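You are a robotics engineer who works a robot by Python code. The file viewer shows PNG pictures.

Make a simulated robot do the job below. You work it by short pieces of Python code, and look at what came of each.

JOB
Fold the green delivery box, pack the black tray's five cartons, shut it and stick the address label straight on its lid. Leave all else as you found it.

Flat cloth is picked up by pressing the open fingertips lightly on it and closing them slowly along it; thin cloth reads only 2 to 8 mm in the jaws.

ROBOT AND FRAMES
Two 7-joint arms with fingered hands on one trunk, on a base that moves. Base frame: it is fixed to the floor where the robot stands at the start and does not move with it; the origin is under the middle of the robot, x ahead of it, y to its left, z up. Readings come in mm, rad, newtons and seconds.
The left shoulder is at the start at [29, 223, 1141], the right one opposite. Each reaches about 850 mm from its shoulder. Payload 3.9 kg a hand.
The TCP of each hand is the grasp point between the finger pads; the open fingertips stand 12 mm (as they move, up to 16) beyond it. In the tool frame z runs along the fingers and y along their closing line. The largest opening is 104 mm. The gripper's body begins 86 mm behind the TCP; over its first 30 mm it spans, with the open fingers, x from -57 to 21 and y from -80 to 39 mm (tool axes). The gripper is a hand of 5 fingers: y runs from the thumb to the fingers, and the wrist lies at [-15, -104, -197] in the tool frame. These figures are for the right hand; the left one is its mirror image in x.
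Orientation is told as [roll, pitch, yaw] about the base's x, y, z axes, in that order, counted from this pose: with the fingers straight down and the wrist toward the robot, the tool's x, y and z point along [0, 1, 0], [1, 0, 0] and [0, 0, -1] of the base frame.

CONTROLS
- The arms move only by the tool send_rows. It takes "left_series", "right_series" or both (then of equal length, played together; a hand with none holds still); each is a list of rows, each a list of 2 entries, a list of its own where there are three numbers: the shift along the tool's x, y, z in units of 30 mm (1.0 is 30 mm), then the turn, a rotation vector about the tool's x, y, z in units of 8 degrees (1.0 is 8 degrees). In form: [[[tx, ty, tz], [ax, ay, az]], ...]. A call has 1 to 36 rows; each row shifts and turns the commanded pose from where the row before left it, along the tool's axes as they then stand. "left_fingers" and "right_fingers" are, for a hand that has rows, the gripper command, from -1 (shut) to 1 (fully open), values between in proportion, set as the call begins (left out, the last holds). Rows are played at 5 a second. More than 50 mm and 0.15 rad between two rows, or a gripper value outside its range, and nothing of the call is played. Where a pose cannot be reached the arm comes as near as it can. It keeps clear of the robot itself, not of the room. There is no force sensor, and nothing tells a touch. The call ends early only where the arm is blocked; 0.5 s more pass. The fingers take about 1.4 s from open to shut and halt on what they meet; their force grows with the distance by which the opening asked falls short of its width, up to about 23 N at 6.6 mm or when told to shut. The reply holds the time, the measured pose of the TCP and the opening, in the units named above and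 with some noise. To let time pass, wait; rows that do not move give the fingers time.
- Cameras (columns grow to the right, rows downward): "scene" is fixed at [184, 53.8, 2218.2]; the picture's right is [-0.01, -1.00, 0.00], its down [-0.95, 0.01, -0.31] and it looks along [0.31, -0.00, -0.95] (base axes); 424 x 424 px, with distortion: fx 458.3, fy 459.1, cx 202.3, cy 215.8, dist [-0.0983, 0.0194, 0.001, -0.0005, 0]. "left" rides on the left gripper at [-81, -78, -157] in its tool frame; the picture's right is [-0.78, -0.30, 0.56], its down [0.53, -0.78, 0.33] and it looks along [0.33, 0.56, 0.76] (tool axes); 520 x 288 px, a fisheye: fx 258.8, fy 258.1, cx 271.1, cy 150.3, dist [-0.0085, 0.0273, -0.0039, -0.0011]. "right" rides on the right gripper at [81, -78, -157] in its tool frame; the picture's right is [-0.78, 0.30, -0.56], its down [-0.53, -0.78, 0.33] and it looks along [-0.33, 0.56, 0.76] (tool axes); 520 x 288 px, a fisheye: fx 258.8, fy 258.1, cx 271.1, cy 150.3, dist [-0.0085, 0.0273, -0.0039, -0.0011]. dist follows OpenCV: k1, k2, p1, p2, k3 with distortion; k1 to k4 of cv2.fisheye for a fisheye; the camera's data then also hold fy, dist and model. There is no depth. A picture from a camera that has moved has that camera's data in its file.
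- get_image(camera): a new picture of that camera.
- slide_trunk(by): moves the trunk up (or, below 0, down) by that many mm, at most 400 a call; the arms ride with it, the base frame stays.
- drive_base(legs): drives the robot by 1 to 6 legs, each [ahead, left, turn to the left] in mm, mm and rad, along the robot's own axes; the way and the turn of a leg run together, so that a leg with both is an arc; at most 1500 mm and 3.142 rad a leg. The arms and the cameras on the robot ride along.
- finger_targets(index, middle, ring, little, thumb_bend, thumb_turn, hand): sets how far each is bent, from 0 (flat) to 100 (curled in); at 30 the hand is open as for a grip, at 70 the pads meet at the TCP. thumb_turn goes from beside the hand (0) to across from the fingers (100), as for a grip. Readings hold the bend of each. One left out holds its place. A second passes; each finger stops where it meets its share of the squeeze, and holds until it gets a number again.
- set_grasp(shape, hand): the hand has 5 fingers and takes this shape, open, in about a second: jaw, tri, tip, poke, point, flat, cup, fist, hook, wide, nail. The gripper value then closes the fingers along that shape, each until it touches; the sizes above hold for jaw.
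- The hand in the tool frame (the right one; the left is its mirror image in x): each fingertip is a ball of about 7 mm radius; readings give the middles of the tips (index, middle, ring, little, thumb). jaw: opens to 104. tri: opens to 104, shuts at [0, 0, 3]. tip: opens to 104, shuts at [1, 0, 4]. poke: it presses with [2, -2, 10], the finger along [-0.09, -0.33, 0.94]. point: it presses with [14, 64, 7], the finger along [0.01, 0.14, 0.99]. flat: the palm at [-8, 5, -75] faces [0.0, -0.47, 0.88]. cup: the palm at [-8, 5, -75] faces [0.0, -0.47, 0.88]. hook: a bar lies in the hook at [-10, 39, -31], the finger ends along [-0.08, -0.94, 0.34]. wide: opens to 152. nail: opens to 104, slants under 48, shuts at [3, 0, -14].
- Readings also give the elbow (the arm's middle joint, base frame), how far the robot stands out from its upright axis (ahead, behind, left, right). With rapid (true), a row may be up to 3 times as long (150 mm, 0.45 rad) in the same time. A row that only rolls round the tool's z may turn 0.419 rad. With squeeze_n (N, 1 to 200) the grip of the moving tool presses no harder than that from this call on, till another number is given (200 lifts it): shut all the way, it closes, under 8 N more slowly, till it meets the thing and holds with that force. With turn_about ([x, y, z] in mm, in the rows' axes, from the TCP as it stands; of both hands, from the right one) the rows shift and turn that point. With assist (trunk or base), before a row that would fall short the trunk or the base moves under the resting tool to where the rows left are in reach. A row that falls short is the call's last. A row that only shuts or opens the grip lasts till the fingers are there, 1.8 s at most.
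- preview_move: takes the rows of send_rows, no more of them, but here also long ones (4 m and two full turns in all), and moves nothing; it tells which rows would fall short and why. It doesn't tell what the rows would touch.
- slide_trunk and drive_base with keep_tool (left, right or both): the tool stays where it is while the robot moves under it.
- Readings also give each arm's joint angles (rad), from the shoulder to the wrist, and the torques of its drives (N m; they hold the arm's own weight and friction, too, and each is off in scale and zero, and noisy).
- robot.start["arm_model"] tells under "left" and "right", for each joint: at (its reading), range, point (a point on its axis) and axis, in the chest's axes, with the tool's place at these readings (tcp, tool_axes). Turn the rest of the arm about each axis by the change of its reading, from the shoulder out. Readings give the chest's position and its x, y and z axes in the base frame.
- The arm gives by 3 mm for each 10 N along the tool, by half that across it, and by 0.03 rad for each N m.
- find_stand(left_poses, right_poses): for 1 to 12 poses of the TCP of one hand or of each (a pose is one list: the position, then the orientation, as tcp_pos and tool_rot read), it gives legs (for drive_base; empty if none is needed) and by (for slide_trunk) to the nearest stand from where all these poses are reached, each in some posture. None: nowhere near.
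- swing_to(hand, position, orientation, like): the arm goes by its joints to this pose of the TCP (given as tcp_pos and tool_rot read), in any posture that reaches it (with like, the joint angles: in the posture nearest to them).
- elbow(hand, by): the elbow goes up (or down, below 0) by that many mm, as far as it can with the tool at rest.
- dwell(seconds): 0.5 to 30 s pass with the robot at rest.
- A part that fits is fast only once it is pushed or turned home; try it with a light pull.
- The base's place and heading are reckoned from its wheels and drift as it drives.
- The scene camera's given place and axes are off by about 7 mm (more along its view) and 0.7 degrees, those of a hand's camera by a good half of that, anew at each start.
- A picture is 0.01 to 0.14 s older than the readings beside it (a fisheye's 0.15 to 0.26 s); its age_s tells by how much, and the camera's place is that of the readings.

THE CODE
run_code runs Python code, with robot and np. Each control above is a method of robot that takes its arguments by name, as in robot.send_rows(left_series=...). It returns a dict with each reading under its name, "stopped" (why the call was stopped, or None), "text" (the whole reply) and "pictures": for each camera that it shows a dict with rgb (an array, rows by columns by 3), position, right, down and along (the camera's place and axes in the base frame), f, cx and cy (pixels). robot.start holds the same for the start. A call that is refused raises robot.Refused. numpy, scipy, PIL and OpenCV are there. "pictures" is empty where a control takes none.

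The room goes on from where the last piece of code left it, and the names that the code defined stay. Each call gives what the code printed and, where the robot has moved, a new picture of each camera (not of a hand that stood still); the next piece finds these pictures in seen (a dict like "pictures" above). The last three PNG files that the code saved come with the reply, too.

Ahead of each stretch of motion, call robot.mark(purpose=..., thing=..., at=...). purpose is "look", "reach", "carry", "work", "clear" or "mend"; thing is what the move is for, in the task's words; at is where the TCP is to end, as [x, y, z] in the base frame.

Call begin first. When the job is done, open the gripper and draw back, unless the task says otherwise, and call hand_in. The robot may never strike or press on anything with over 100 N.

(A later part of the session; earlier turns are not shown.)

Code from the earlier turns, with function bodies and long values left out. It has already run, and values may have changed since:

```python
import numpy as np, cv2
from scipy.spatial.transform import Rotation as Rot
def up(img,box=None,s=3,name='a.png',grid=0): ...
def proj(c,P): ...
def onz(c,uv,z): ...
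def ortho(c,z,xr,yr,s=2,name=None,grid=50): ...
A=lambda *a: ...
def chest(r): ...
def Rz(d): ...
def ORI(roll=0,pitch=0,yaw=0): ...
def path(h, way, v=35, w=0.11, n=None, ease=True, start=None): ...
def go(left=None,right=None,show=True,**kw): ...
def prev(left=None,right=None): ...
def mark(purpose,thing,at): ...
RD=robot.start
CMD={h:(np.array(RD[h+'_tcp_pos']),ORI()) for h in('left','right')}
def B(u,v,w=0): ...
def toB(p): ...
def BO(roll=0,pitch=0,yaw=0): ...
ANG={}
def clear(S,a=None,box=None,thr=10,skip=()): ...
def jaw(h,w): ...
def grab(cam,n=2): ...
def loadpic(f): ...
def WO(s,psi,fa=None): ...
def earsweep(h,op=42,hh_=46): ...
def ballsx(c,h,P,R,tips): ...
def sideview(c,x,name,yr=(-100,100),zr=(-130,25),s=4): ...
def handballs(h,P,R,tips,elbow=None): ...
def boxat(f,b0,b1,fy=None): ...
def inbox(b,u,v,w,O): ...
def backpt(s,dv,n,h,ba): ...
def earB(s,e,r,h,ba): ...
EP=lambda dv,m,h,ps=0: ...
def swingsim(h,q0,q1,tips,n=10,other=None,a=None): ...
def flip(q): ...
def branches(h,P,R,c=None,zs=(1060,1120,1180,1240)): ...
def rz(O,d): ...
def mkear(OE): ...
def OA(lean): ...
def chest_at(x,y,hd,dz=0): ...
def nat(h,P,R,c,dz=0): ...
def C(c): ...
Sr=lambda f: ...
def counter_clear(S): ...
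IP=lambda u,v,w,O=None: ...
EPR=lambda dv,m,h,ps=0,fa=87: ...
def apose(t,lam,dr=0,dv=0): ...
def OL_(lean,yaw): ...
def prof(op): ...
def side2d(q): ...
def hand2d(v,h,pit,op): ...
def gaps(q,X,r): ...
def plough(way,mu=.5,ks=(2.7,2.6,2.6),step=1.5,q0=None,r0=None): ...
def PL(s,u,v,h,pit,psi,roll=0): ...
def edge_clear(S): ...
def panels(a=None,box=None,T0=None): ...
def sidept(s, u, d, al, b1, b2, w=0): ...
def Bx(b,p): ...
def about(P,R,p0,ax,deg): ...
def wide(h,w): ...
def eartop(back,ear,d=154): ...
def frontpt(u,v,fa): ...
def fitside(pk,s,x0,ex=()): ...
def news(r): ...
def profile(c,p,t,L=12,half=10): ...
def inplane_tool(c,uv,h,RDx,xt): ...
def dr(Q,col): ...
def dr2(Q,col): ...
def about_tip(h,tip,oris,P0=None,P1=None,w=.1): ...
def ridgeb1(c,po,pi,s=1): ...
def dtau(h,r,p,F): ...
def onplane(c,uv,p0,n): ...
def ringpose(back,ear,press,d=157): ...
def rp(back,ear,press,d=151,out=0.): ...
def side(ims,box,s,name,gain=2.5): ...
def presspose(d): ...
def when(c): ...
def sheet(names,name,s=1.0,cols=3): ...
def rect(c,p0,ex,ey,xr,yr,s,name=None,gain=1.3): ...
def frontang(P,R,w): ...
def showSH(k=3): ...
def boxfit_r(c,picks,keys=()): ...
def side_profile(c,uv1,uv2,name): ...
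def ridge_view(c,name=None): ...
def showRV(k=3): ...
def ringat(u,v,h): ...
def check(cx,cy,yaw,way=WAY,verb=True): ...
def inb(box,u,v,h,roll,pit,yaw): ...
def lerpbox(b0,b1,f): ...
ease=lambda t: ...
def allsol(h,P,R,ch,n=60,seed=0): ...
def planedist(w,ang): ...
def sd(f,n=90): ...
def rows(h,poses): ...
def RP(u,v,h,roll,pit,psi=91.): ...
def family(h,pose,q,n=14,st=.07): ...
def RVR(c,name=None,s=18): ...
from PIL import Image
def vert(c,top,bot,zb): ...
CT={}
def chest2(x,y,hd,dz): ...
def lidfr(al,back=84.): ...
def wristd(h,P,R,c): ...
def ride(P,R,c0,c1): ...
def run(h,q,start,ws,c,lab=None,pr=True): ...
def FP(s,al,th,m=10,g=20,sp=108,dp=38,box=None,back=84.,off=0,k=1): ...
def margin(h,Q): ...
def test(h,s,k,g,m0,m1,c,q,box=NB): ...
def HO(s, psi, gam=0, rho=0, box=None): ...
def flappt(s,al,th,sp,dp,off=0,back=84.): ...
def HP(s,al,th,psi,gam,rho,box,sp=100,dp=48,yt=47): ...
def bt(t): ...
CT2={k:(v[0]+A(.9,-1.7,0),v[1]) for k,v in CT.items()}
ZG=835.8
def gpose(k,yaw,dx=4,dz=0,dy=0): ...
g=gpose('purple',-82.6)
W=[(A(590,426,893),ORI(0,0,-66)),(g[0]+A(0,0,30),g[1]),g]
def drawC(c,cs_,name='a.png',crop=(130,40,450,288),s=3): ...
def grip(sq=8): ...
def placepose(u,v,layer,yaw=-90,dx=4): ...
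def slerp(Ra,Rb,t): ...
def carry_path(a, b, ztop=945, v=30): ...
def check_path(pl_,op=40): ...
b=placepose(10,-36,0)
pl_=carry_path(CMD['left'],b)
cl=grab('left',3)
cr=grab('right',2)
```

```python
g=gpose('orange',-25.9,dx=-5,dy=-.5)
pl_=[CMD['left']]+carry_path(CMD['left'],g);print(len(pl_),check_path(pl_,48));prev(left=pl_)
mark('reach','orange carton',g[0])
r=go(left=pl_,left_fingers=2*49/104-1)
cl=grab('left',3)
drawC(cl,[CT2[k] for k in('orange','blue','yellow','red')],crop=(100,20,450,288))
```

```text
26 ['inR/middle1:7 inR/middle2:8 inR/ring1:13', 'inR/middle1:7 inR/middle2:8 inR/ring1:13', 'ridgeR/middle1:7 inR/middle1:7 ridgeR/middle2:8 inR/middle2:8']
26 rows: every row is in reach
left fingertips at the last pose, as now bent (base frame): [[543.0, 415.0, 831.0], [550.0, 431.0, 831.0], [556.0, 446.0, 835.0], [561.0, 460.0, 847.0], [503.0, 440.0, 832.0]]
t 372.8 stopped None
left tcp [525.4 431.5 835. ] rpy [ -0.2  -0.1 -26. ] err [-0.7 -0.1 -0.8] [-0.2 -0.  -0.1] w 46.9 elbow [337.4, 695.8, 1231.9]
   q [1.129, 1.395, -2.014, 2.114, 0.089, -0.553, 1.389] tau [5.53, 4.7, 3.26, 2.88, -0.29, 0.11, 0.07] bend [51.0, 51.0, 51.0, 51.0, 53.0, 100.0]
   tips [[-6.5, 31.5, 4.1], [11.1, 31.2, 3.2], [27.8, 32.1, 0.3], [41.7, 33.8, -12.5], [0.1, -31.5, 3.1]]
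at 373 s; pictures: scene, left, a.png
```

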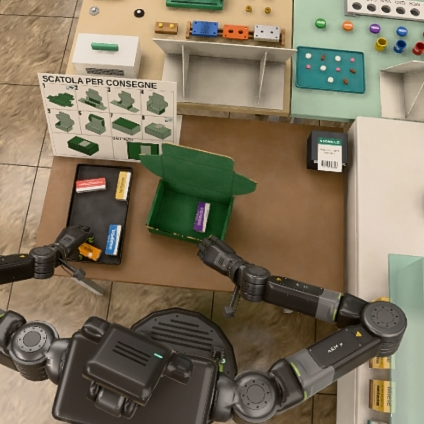

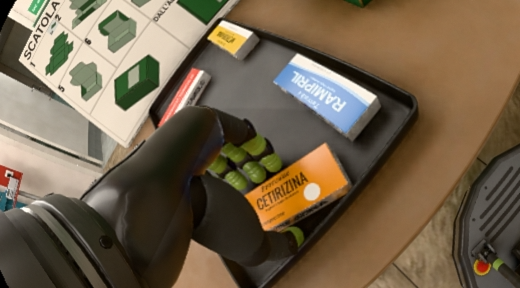

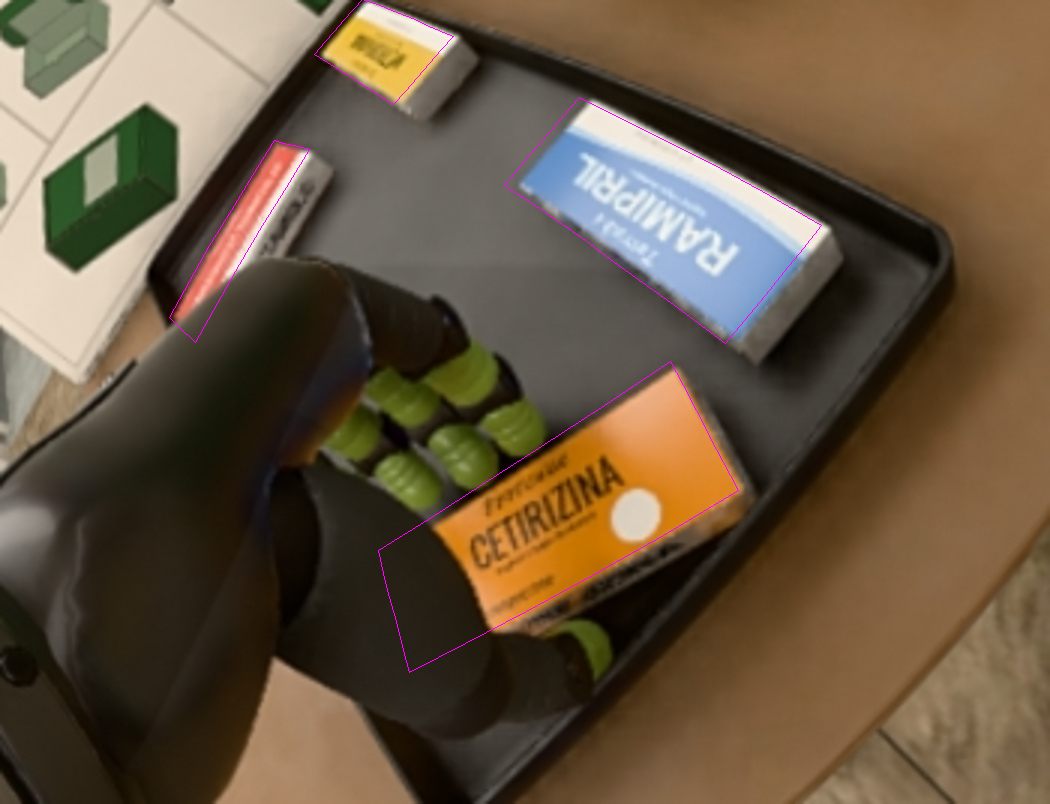

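```python
mark('reach','orange carton',CMD['left'][0]);r=grip()
zg=r['left_tcp_pos'][2]
b=placepose(7,32,0,dx=-5);b[0][2]=zg+.1
pl_=carry_path(CMD['left'],b);print(len(pl_),check_path(pl_,34))
assert 28<r['left_width']<40
mark('carry','orange carton',b[0])
r=go(left=pl_)
cl=grab('left',3)
up(cl['rgb'],(130,0,450,288),3,'a.png')
```

```text
grip 373.5 31.5 [[-5.3, 22.3, 4.3], [10.7, 22.4, 4.4], [27.8, 23.6, -0.3], [41.9, 24.6, -12.1], [-0.1, -26.1, 4.0]] [523.2, 431.2, 836.6]
23 ['back/carton:14', 'back/carton:12', 'back/carton:10']
t 378.7 stopped None
left tcp [645.2 123.3 836. ] rpy [-2.000e-01 -1.000e-01 -1.045e+02] err [ 0.6 -0.9 -0.7] [0.  0.2 0.3] w 27.6 elbow [509.7, 440.2, 1160.0]
   q [1.232, 0.382, -1.751, 1.07, 2.105, -0.82, -1.248] tau [19.2, 0.31, 5.5, 1.45, 0.4, 0.26, 0.05] bend [59.0, 59.0, 60.0, 64.0, 58.0, 100.0]
   tips [[-6.1, 20.9, 4.1], [11.4, 21.1, 3.6], [28.3, 20.4, 0.9], [42.2, 17.9, -11.2], [1.0, -24.9, 3.3]]
at 379 s; pictures: scene, left, a.png
```

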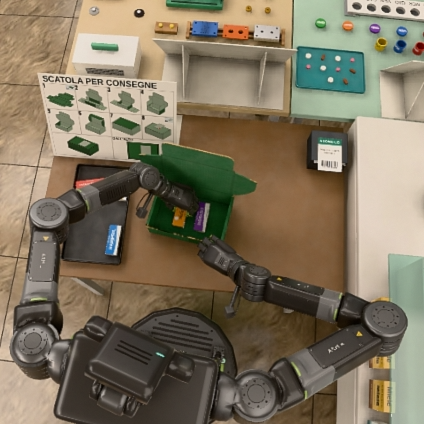

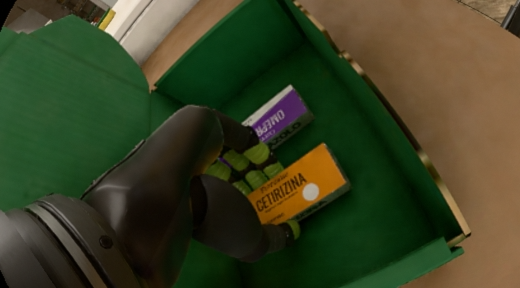

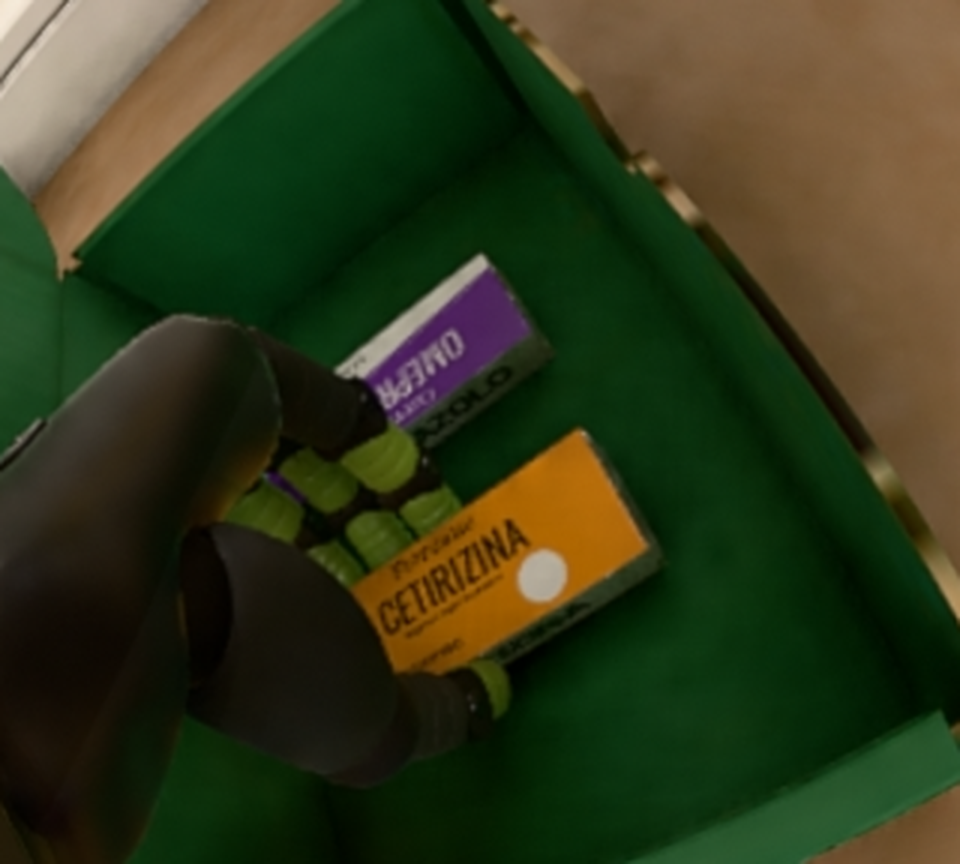

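```python
g=gpose('red',6.4,dx=5)
pl_=[CMD['left']]+carry_path(CMD['left'],g);print(len(pl_),check_path(pl_,50));prev(left=pl_)
mark('reach','red carton',g[0])
r=go(left=pl_,left_fingers=2*51/104-1)
cl=grab('left',3)
drawC(cl,[CT2[k] for k in('blue','yellow','red')],crop=(150,20,520,288))
```

```text
29 ['back/carton:10', 'back/carton:12', 'back/carton:13']
29 rows: every row is in reach
left fingertips at the last pose, as now bent (base frame): [[764.0, 415.0, 831.0], [762.0, 431.0, 831.0], [759.0, 448.0, 834.0], [755.0, 462.0, 847.0], [717.0, 416.0, 831.0]]
t 385.9 stopped None
left tcp [743.7 419.1 836.2] rpy [0.2 0.2 6.6] err [1.2 0.2 0.4] [0.2 0.2 0.2] w 50.3 elbow [457.5, 597.4, 1203.0]
   q [1.318, 0.92, -1.941, 1.491, 0.642, -0.766, 1.496] tau [13.98, 1.99, 4.8, 0.01, -0.53, 0.13, -0.06] bend [51.0, 51.0, 50.0, 50.0, 52.0, 100.0]
   tips [[-6.1, 32.7, 3.5], [11.2, 31.7, 4.2], [27.5, 33.1, 0.0], [42.4, 35.5, -12.3], [0.5, -34.4, 3.0]]
at 386 s; pictures: scene, left, a.png
```

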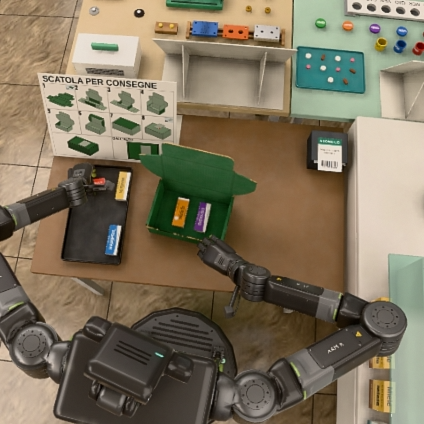

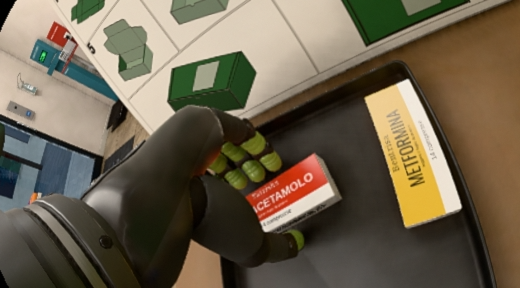

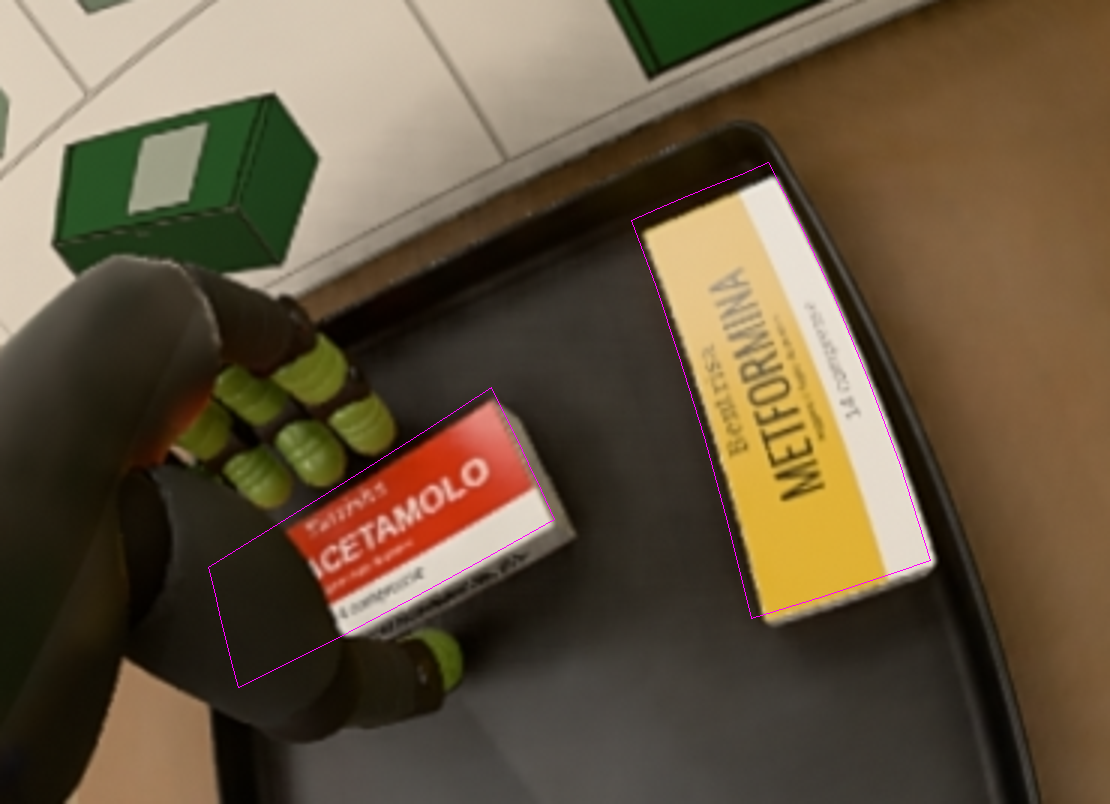

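```python
def f3(p,x0=150,y0=20,s=3): return (p[0]/s+x0-.5,p[1]/s+y0-.5)
Y=np.array([onz(C(cl),f3(p),838.7) for p in [(643,233),(776,176),(934,566),(764,623)]]);print(Y.round(1),Y.mean(0).round(1))
print('rim inner',[onz(C(cl),f3(p),840).round(1) for p in [(835,262),(945,530),(1005,700),(720,133),(500,243)]])
cs=grab('scene',4)
ortho(C(cs),839,(540,720),(-20,200),s=4,name='a.png',grid=20)
mark('reach','red carton',CMD['left'][0]);r=grip()
```

```text
[[783.9 328.4 838.7]
 [779.9 293.1 838.7]
 [686.7 304.8 838.7]
 [690.8 339.7 838.7]] [735.3 316.5 838.7]
rim inner [array([752.4, 293.4, 840. ]), array([691.8, 300.2, 840. ]), array([657.9, 301.8, 840. ]), array([798. , 298.5, 840. ]), array([802., 362., 840.])]
grip 386.7 36.9 [[-6.6, 24.7, 4.3], [12.1, 23.0, 4.2], [28.8, 22.8, 0.3], [42.8, 28.0, -11.6], [-0.6, -27.0, 3.2]] [743.7, 419.3, 836.3]
at 387 s; pictures: scene, left, a.png
```

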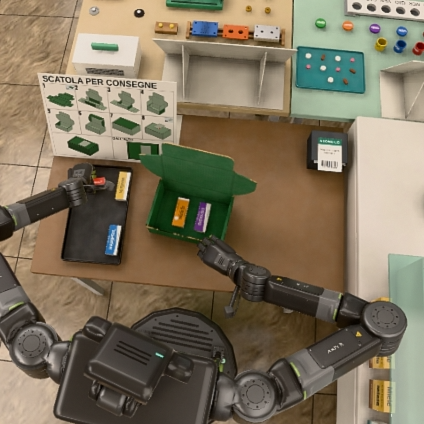

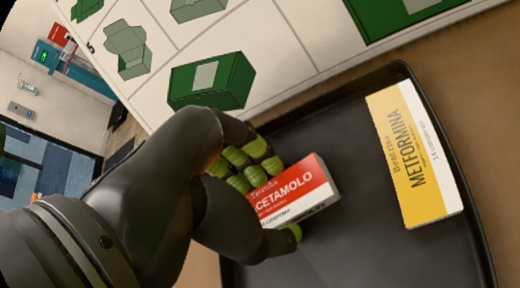

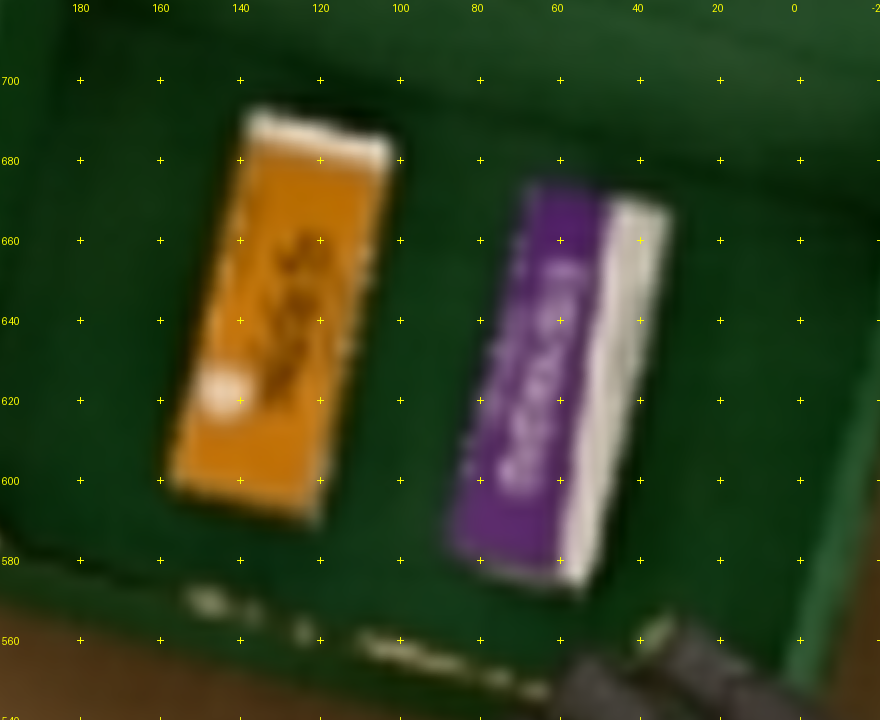

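```python
zg=r['left_tcp_pos'][2]
CT2['yellow']=(A(735.8,316.8,838.7),-7.0)
b=placepose(9,-35,1,yaw=-89.5,dx=4);b[0][2]=zg+15.7
pl_=carry_path(CMD['left'],b);print(len(pl_),check_path(pl_,34));prev(left=pl_)
mark('carry','red carton',b[0])
r=go(left=pl_)
cl=grab('left',3)
up(cl['rgb'],(130,0,450,288),3,'a.png')
chR=chest(RD)
print(wristd('left',A(731,330,850),ORI(0,0,-97),chR),wristd('left',A(728,330,850),ORI(0,0,-97),chest2(142,184,-12,55)))
```

```text
30 ['inR/middle1:12 ridgeR/middle1:13 inR/middle2:13 ridgeR/middle2:14', 'inR/middle1:12 inR/middle2:13']
30 rows: every row is in reach
left fingertips at the last pose, as now bent (base frame): [[609.0, 37.0, 847.0], [626.0, 35.0, 847.0], [643.0, 31.0, 850.0], [656.0, 23.0, 863.0], [628.0, 86.0, 848.0]]
t 393.1 stopped None
left tcp [620.5  58.8 851.1] rpy [-1.000e-01  2.000e-01 -1.039e+02] err [-0.2 -2.4 -0.9] [0.3 0.1 0.4] w 28.0 elbow [518.3, 397.9, 1171.0]
   q [1.285, 0.264, -1.805, 1.1, 2.056, -0.752, -1.066] tau [19.18, 0.25, 5.87, 0.95, 0.34, 0.57, 0.03] bend [59.0, 60.0, 61.0, 64.0, 57.0, 100.0]
   tips [[-6.3, 19.8, 3.2], [10.3, 20.3, 4.1], [27.7, 18.6, 0.8], [42.0, 16.9, -13.2], [-1.2, -24.7, 3.4]]
604 576
at 393 s; pictures: scene, left, a.png
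```

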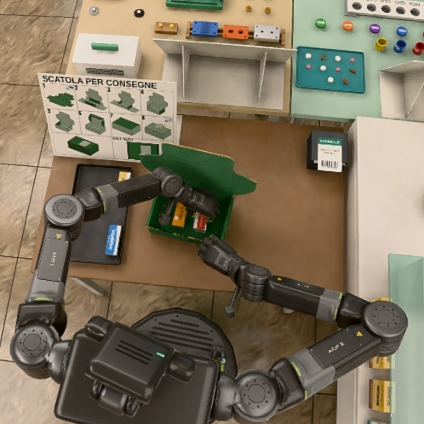

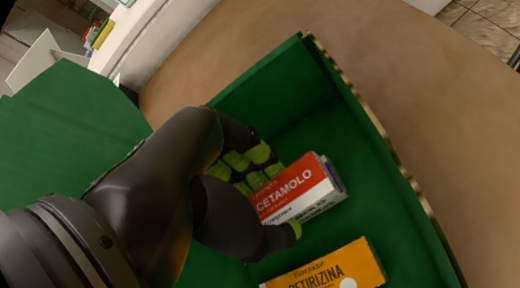

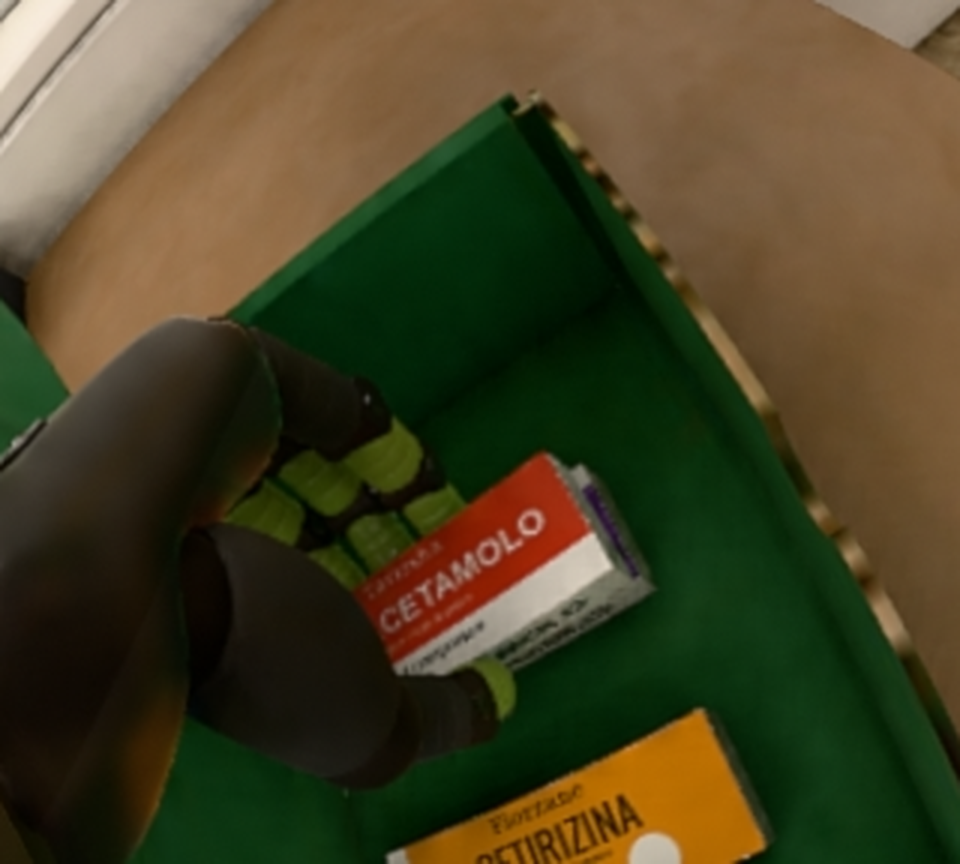

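```python
g=gpose('yellow',-97,dx=2.5,dy=-21.5,dz=848.6-ZG)
pl_=[CMD['left']]+carry_path(CMD['left'],(g[0]+A(0,0,5),g[1]))
pl_+=path('left',[g],n=2,start=pl_[-1])
print(len(pl_),check_path(pl_,48))
g2=(g[0]+Rz(-7)@A(-4,24,0),g[1])
prev(left=pl_+[g2])
mark('reach','yellow carton',g[0])
r=go(left=pl_,left_fingers=2*49/104-1)
cl=grab('left',3)
drawC(cl,[CT2[k] for k in('blue','yellow')],crop=(150,20,520,288))
```

```text
19 ['inR/middle1:8 inR/middle2:9', 'ridgeR/middle1:8 inR/middle1:8 ridgeR/middle2:9 inR/middle2:9', 'flapL/little1:9 flapL/little2:10']
20 rows: every row is in reach
left fingertips at the last pose, as now bent (base frame): [[725.0, 342.0, 844.0], [743.0, 341.0, 844.0], [760.0, 340.0, 847.0], [774.0, 340.0, 860.0], [737.0, 387.0, 845.0]]
t 398.6 stopped None
left tcp [736.6 337.7 850.9] rpy [ -0.1  -0.3 -96.9] err [ 0.7 -0.7  2.3] [-0.3  0.2  0.1] w 49.2 elbow [496.0, 515.2, 1166.5]
   q [1.216, 0.627, -1.648, 0.744, 2.3, -1.122, -1.658] tau [15.12, 1.7, 2.98, -0.42, -0.11, 0.27, -0.1] bend [52.0, 52.0, 51.0, 51.0, 52.0, 100.0]
   tips [[-6.4, 31.3, 2.9], [11.4, 30.7, 2.8], [27.6, 32.0, 1.1], [42.4, 34.3, -11.9], [-0.7, -32.5, 3.1]]
at 399 s; pictures: scene, left, a.png
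```

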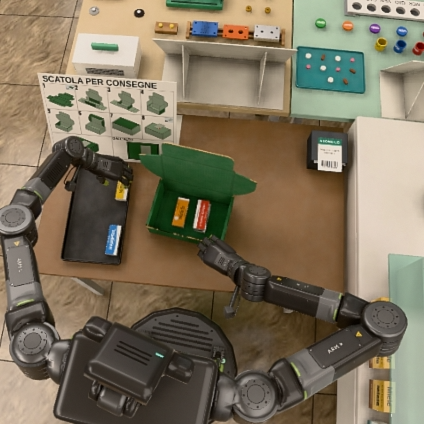

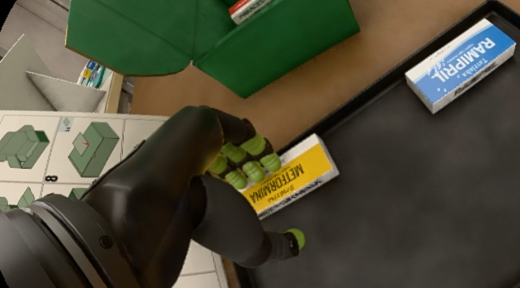

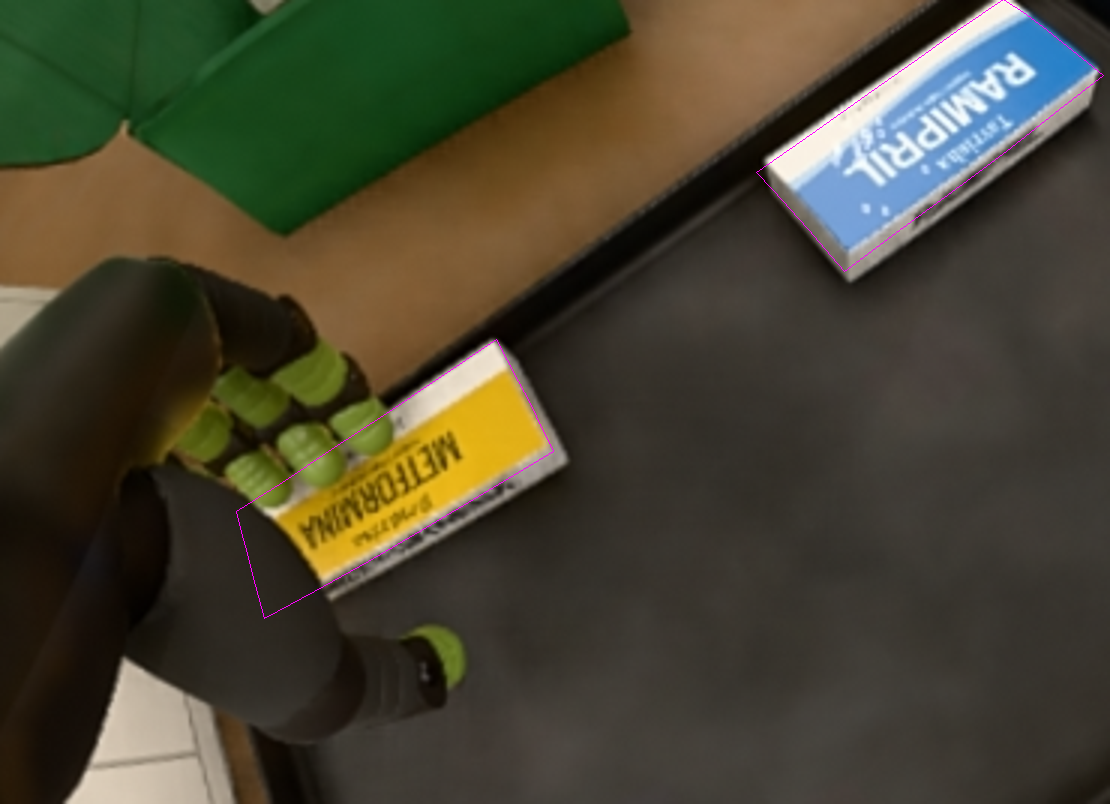

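```python
g2=(g[0]+Rz(-7)@A(-4,25,-.8),g[1])
mark('work','yellow carton',g2[0])
r=go(left=path('left',[g2],n=4))
cl=grab('left',3);cs=grab('scene',3)
Yn=(CT2['yellow'][0]+Rz(-7)@A(-4,25,0),-7.)
drawC(cl,[CT2['blue'],Yn],crop=(150,20,520,288))
up(cs['rgb'],(58,158,142,278),7,'b.png',grid=10)
```

```text
t 399.8 stopped None
left tcp [737.1 362.6 851.6] rpy [  0.2  -0.6 -96.9] err [ 2.1 -1.1  3.8] [-0.6 -0.2  0.1] w 48.5 elbow [490.9, 526.8, 1165.5]
   q [1.203, 0.658, -1.621, 0.723, 2.3, -1.155, -1.703] tau [12.96, 3.26, 2.12, -1.11, -0.55, 0.08, 0.02] bend [52.0, 51.0, 51.0, 51.0, 52.0, 100.0]
   tips [[-5.7, 31.1, 3.5], [10.9, 31.6, 4.1], [27.6, 32.0, 1.1], [42.4, 34.3, -11.9], [-0.7, -32.5, 3.1]]
at 400 s; pictures: scene, left, a.png, b.png
```

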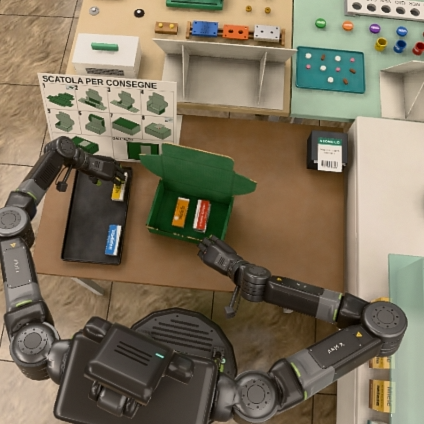

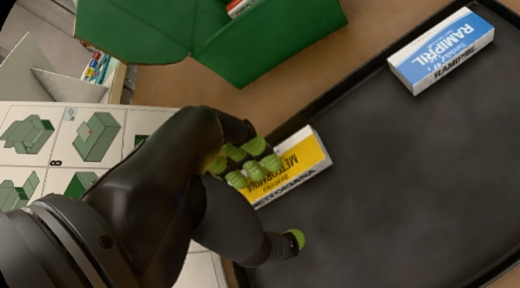

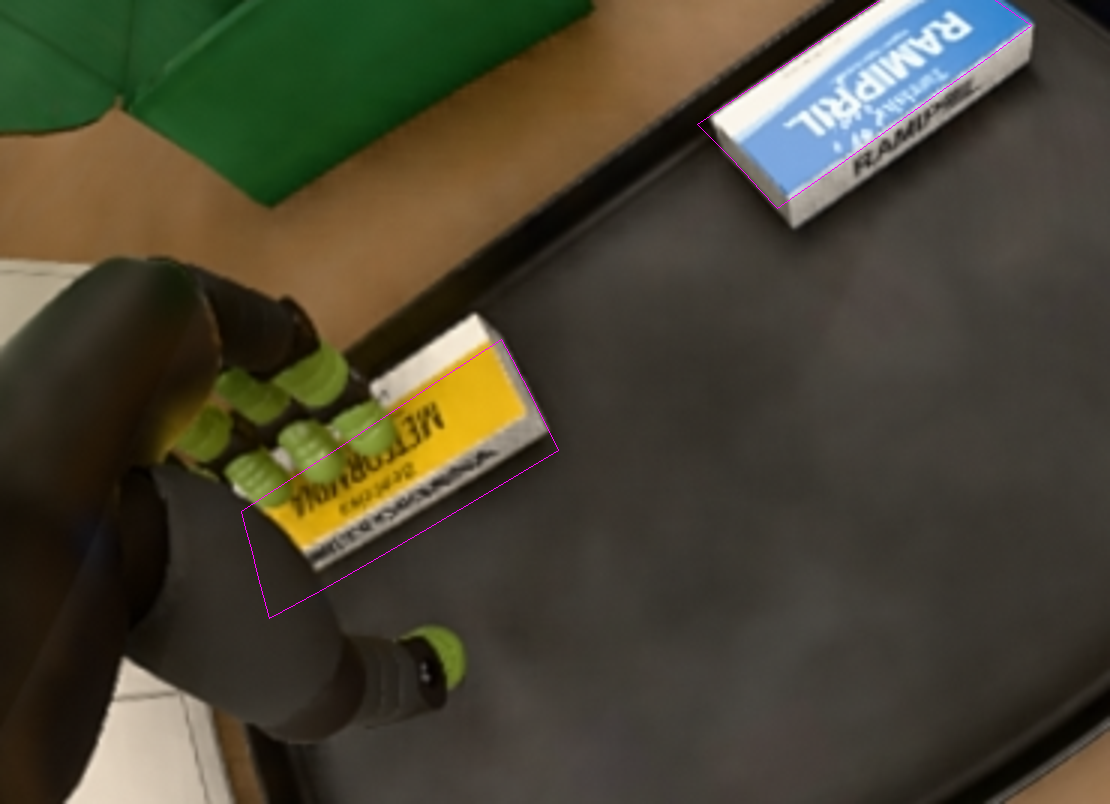

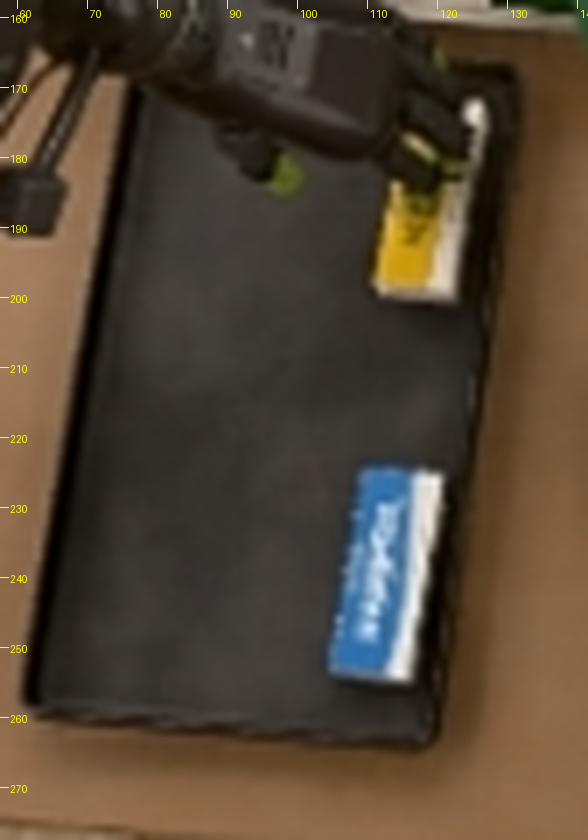

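```python
for z in (838.7,840):
    print(z,[onz(C(cl),f3(p),z).round(1) for p in [(477,313),(528,416),(372,384),(306,553)]],'bottom',onz(C(cl),f3((551,432)),823.3).round(1))
side([cl],(255,80,345,170),10,'a.png',gain=5)
o=ortho(C(cl),840,(640,800),(280,380),s=6,name='b.png',grid=10)
im=np.asarray(Image.open('b.png').convert('RGB')).astype(float);Image.fromarray(np.clip((im/255)**.5*255*1.2,0,255).astype(np.uint8)).save('b.png')
```

```text
838.7 [array([685.7, 317.4, 838.7]), array([690.6, 353.3, 838.7]), array([722.9, 312.5, 838.7]), array([765.1, 344.3, 838.7])] bottom [690.  353.  823.3]
840 [array([685.6, 318.4, 840. ]), array([690.4, 354.1, 840. ]), array([722.4, 313.6, 840. ]), array([764.3, 345.1, 840. ])] bottom [690.  353.  823.3]
at 400 s; pictures: a.png, b.png
```

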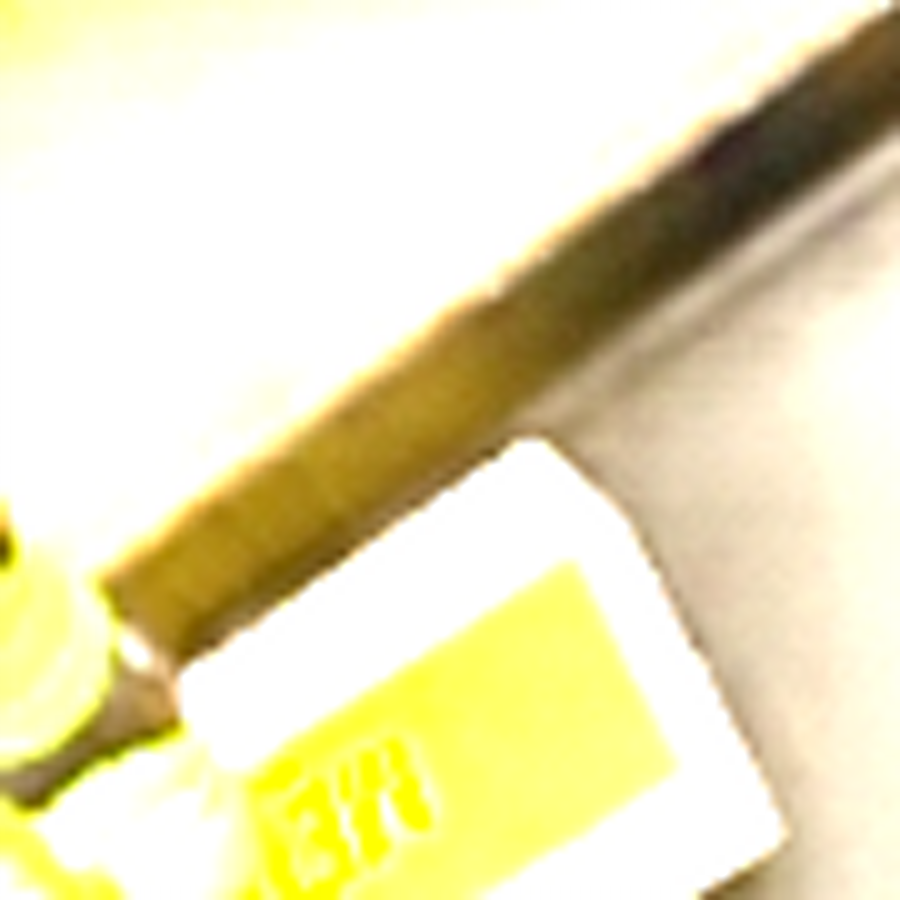

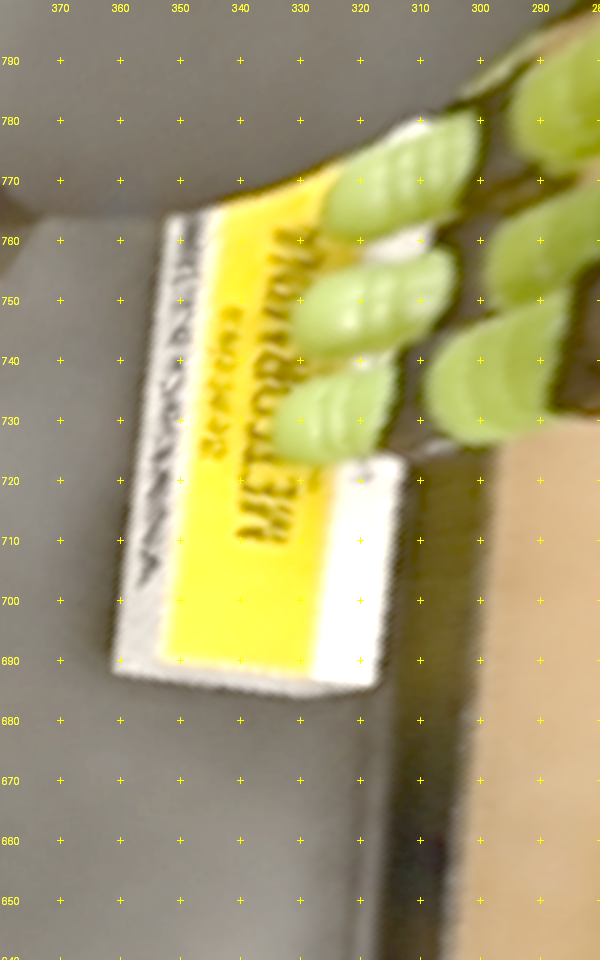

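```python
Ry_=ORI(0,0,-97);e_=Rz(-7)@A(0,1,0)
p1=A(735.5,336.3,0)
W1=[(CMD['left'][0]+A(0,-3,8),Ry_),(p1+A(0,2,855),Ry_),(p1+A(0,0,846),Ry_)]
W2=[(p1+11*e_+A(0,0,845.3),Ry_)]
W3=[(p1+8.5*e_+A(0,0,841),Ry_),(p1+8.5*e_+A(0,0,835.2),Ry_)]
a1=path('left',W1,v=8);a2=path('left',W2,n=3,start=a1[-1]);a3=path('left',W3,n=3,start=a2[-1])
pl_=a1+a2+a3;print(len(pl_));prev(left=pl_)
mark('reach','yellow carton',pl_[-1][0])
r=go(left=pl_)
cl=grab('left',3)
Yn=(A(735.8,340.5,838.7),-7.)
drawC(cl,[CT2['blue'],Yn],crop=(150,20,520,288))
```

```text
13
13 rows: every row is in reach
left fingertips at the last pose, as now bent (base frame): [[727.0, 314.0, 830.0], [744.0, 311.0, 830.0], [760.0, 309.0, 833.0], [774.0, 305.0, 846.0], [739.0, 377.0, 831.0]]
t 402.9 stopped None
left tcp [737.  345.3 835.3] rpy [ -0.1  -0.1 -96.9] err [0.5 0.6 0.1] [-0.   0.1  0.1] w 49.2 elbow [492.4, 505.3, 1157.1]
   q [1.19, 0.604, -1.639, 0.677, 2.306, -1.133, -1.705] tau [16.99, 2.05, 3.24, 0.01, 0.5, 0.04, 0.0] bend [51.0, 52.0, 51.0, 51.0, 52.0, 100.0]
   tips [[-5.6, 31.7, 3.8], [10.9, 30.6, 3.9], [27.6, 32.0, 1.1], [42.4, 34.3, -11.9], [0.1, -33.3, 2.8]]
at 403 s; pictures: scene, left, a.png
```

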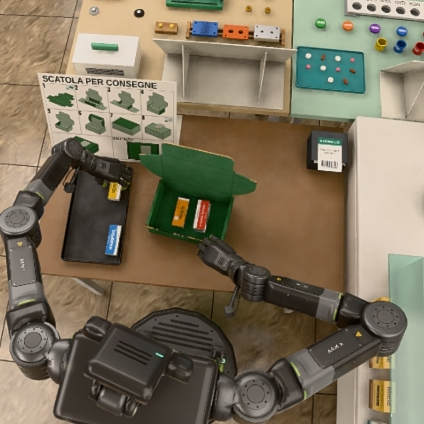

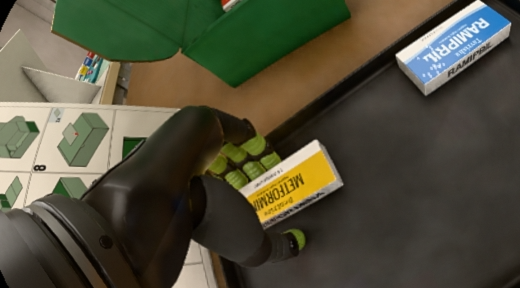

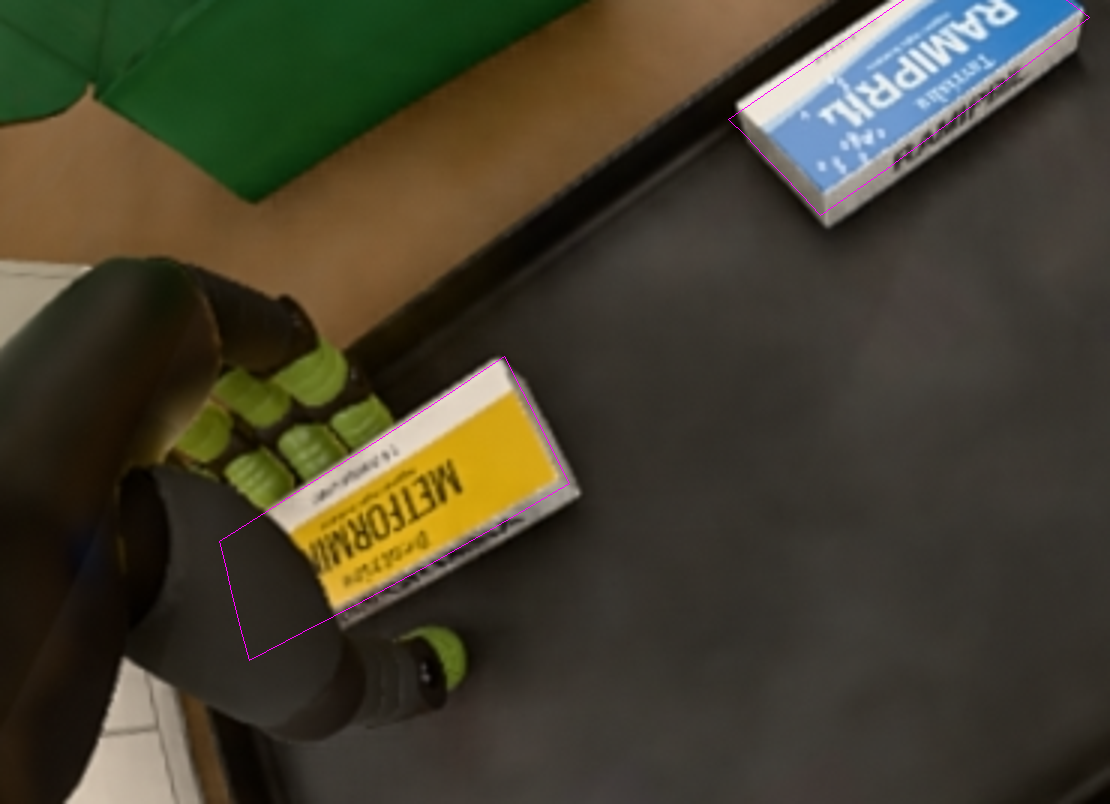

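```python
mark('reach','yellow carton',CMD['left'][0]);r=grip()
zg=r['left_tcp_pos'][2]
b=placepose(6,32.5,1,yaw=-88,dx=-1);b[0][2]=zg+16.5
W=[(A(733,346,868),Ry_),(A(690,310,918),Ry_),(B(-2,150,0)*[1,1,0]+A(0,0,945),b[1]),(B(4,62,0)*[1,1,0]+A(0,0,932),b[1]),(b[0]+A(0,0,28),b[1]),b]
pl_=path('left',W,v=30,w=.14);print(len(pl_),check_path(pl_,34));prev(left=pl_)
assert 28<r['left_width']<42
mark('carry','yellow carton',b[0])
r=go(left=pl_)
cl=grab('left',3)
up(cl['rgb'],(130,0,450,288),3,'a.png')
print(wide('left',115),wide('left',100))
```

```text
grip 403.7 34.0 [[-6.1, 24.3, 4.1], [11.3, 22.8, 4.4], [27.5, 21.9, 0.5], [42.4, 28.9, -12.2], [-0.3, -26.2, 3.3]] [737.2, 345.2, 837.0]
15 []
15 rows: every row is in reach
left fingertips at the last pose, as now bent (base frame): [[629.0, 103.0, 849.0], [646.0, 100.0, 849.0], [663.0, 98.0, 852.0], [675.0, 88.0, 865.0], [646.0, 151.0, 850.0]]
t 407.1 stopped None
left tcp [640.3 124.8 852.1] rpy [-2.000e-01  1.000e-01 -1.027e+02] err [ 0.4 -1.2 -1.4] [0.1 0.2 0.1] w 29.2 elbow [514.5, 448.2, 1173.1]
   q [1.29, 0.421, -1.798, 1.171, 2.098, -0.778, -1.152] tau [18.72, -0.03, 6.0, 0.31, 0.35, 0.48, -0.13] bend [59.0, 60.0, 60.0, 64.0, 57.0, 100.0]
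   tips [[-5.9, 22.3, 3.3], [10.6, 21.0, 3.3], [26.8, 19.9, 0.4], [42.6, 17.3, -12.1], [-0.2, -25.1, 3.4]]
[[-6.00000000e+00  6.52065972e+01 -6.51041667e-02]
 [ 1.10000000e+01  6.52065972e+01  9.34895833e-01]
 [ 2.80000000e+01  6.59774306e+01 -2.83593750e+00]
 [ 4.36875000e+01  6.22899306e+01 -2.22942708e+01]
 [-0.00000000e+00 -6.60920139e+01 -9.50520833e-01]] [[ -6.          57.           3.03846154]
 [ 11.          57.           4.        ]
 [ 27.96153846  58.           0.        ]
 [ 42.96153846  55.19230769 -18.73076923]
 [ -0.         -58.           2.03846154]]
at 407 s; pictures: scene, left, a.png
```

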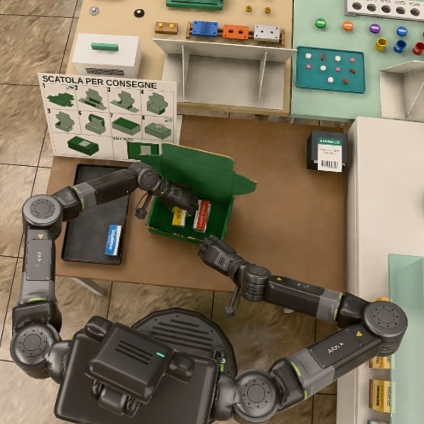

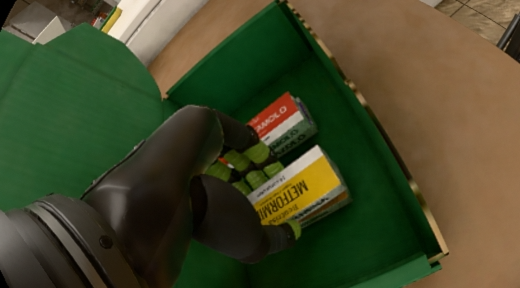

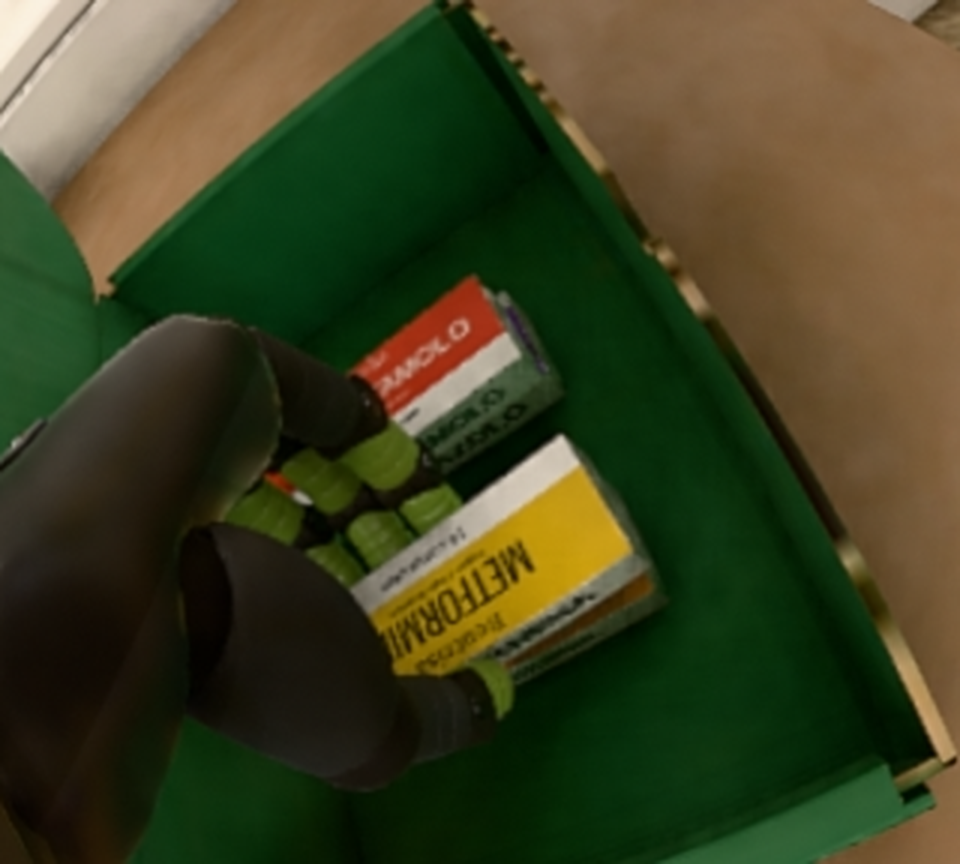

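```python
CT2['blue']=(A(554.8,340.5,838.7),-6.6)
g=gpose('blue',-6.6,dx=1.5,dz=22)
a_=CMD['left']
W=[(a_[0]+A(0,0,30),a_[1]),(B(0,60,0)*[1,1,0]+A(0,0,935),a_[1]),(B(-15,150,0)*[1,1,0]+A(0,0,945),ORI(0,0,-80)),(A(575,310,905),ORI(0,0,-28)),(g[0]+A(0,0,18),g[1]),g]
pl_=[a_]+path('left',W,v=30,w=.14)
print(len(pl_));prev(left=pl_)
# first only open enough to let go; open fully once out of the box
k=next(i for i,p in enumerate(pl_) if p[0][2]>895);print(k,check_path(pl_[:k],50),check_path(pl_[k:],104))
mark('reach','blue carton',g[0])
r=go(left=pl_[:k+1],left_fingers=2*49/104-1,show=False)
r=go(left=pl_[k+1:],left_fingers=1)
cl=grab('left',3)
drawC(cl,[CT2['blue']],crop=(150,20,520,288))
```

```text
23
23 rows: every row is in reach
left fingertips at the last pose, as now bent (base frame): [[576.0, 330.0, 853.0], [577.0, 347.0, 853.0], [578.0, 363.0, 857.0], [577.0, 378.0, 869.0], [530.0, 341.0, 854.0]]
3 [] ['ridgeL/thumbT:5 inL/thumbT:5 earBL/thumbT:10 outL/thumbT:12 ridgeL/thumb:12 inL/thumb:12', 'ridgeL/thumbT:13 inL/thumbT:13']
t 414.6 stopped None
left tcp [554.5 338.  857.7] rpy [-0.1 -0.1 -6.6] err [-0.1 -1.  -0.1] [-0.1 -0.1 -0. ] w 101.8 elbow [417.9, 635.3, 1184.8]
   q [1.161, 1.066, -1.901, 2.19, 0.253, -1.138, 1.691] tau [10.34, 2.63, 5.29, 3.14, -0.71, -0.07, 0.01] bend [30.0, 30.0, 30.0, 30.0, 30.0, 97.0]
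   tips [[-5.4, 58.9, 2.7], [10.7, 58.4, 4.7], [27.9, 59.0, 0.1], [43.8, 57.7, -19.3], [-0.6, -59.1, 2.6]]
at 415 s; pictures: scene, left, a.png
```

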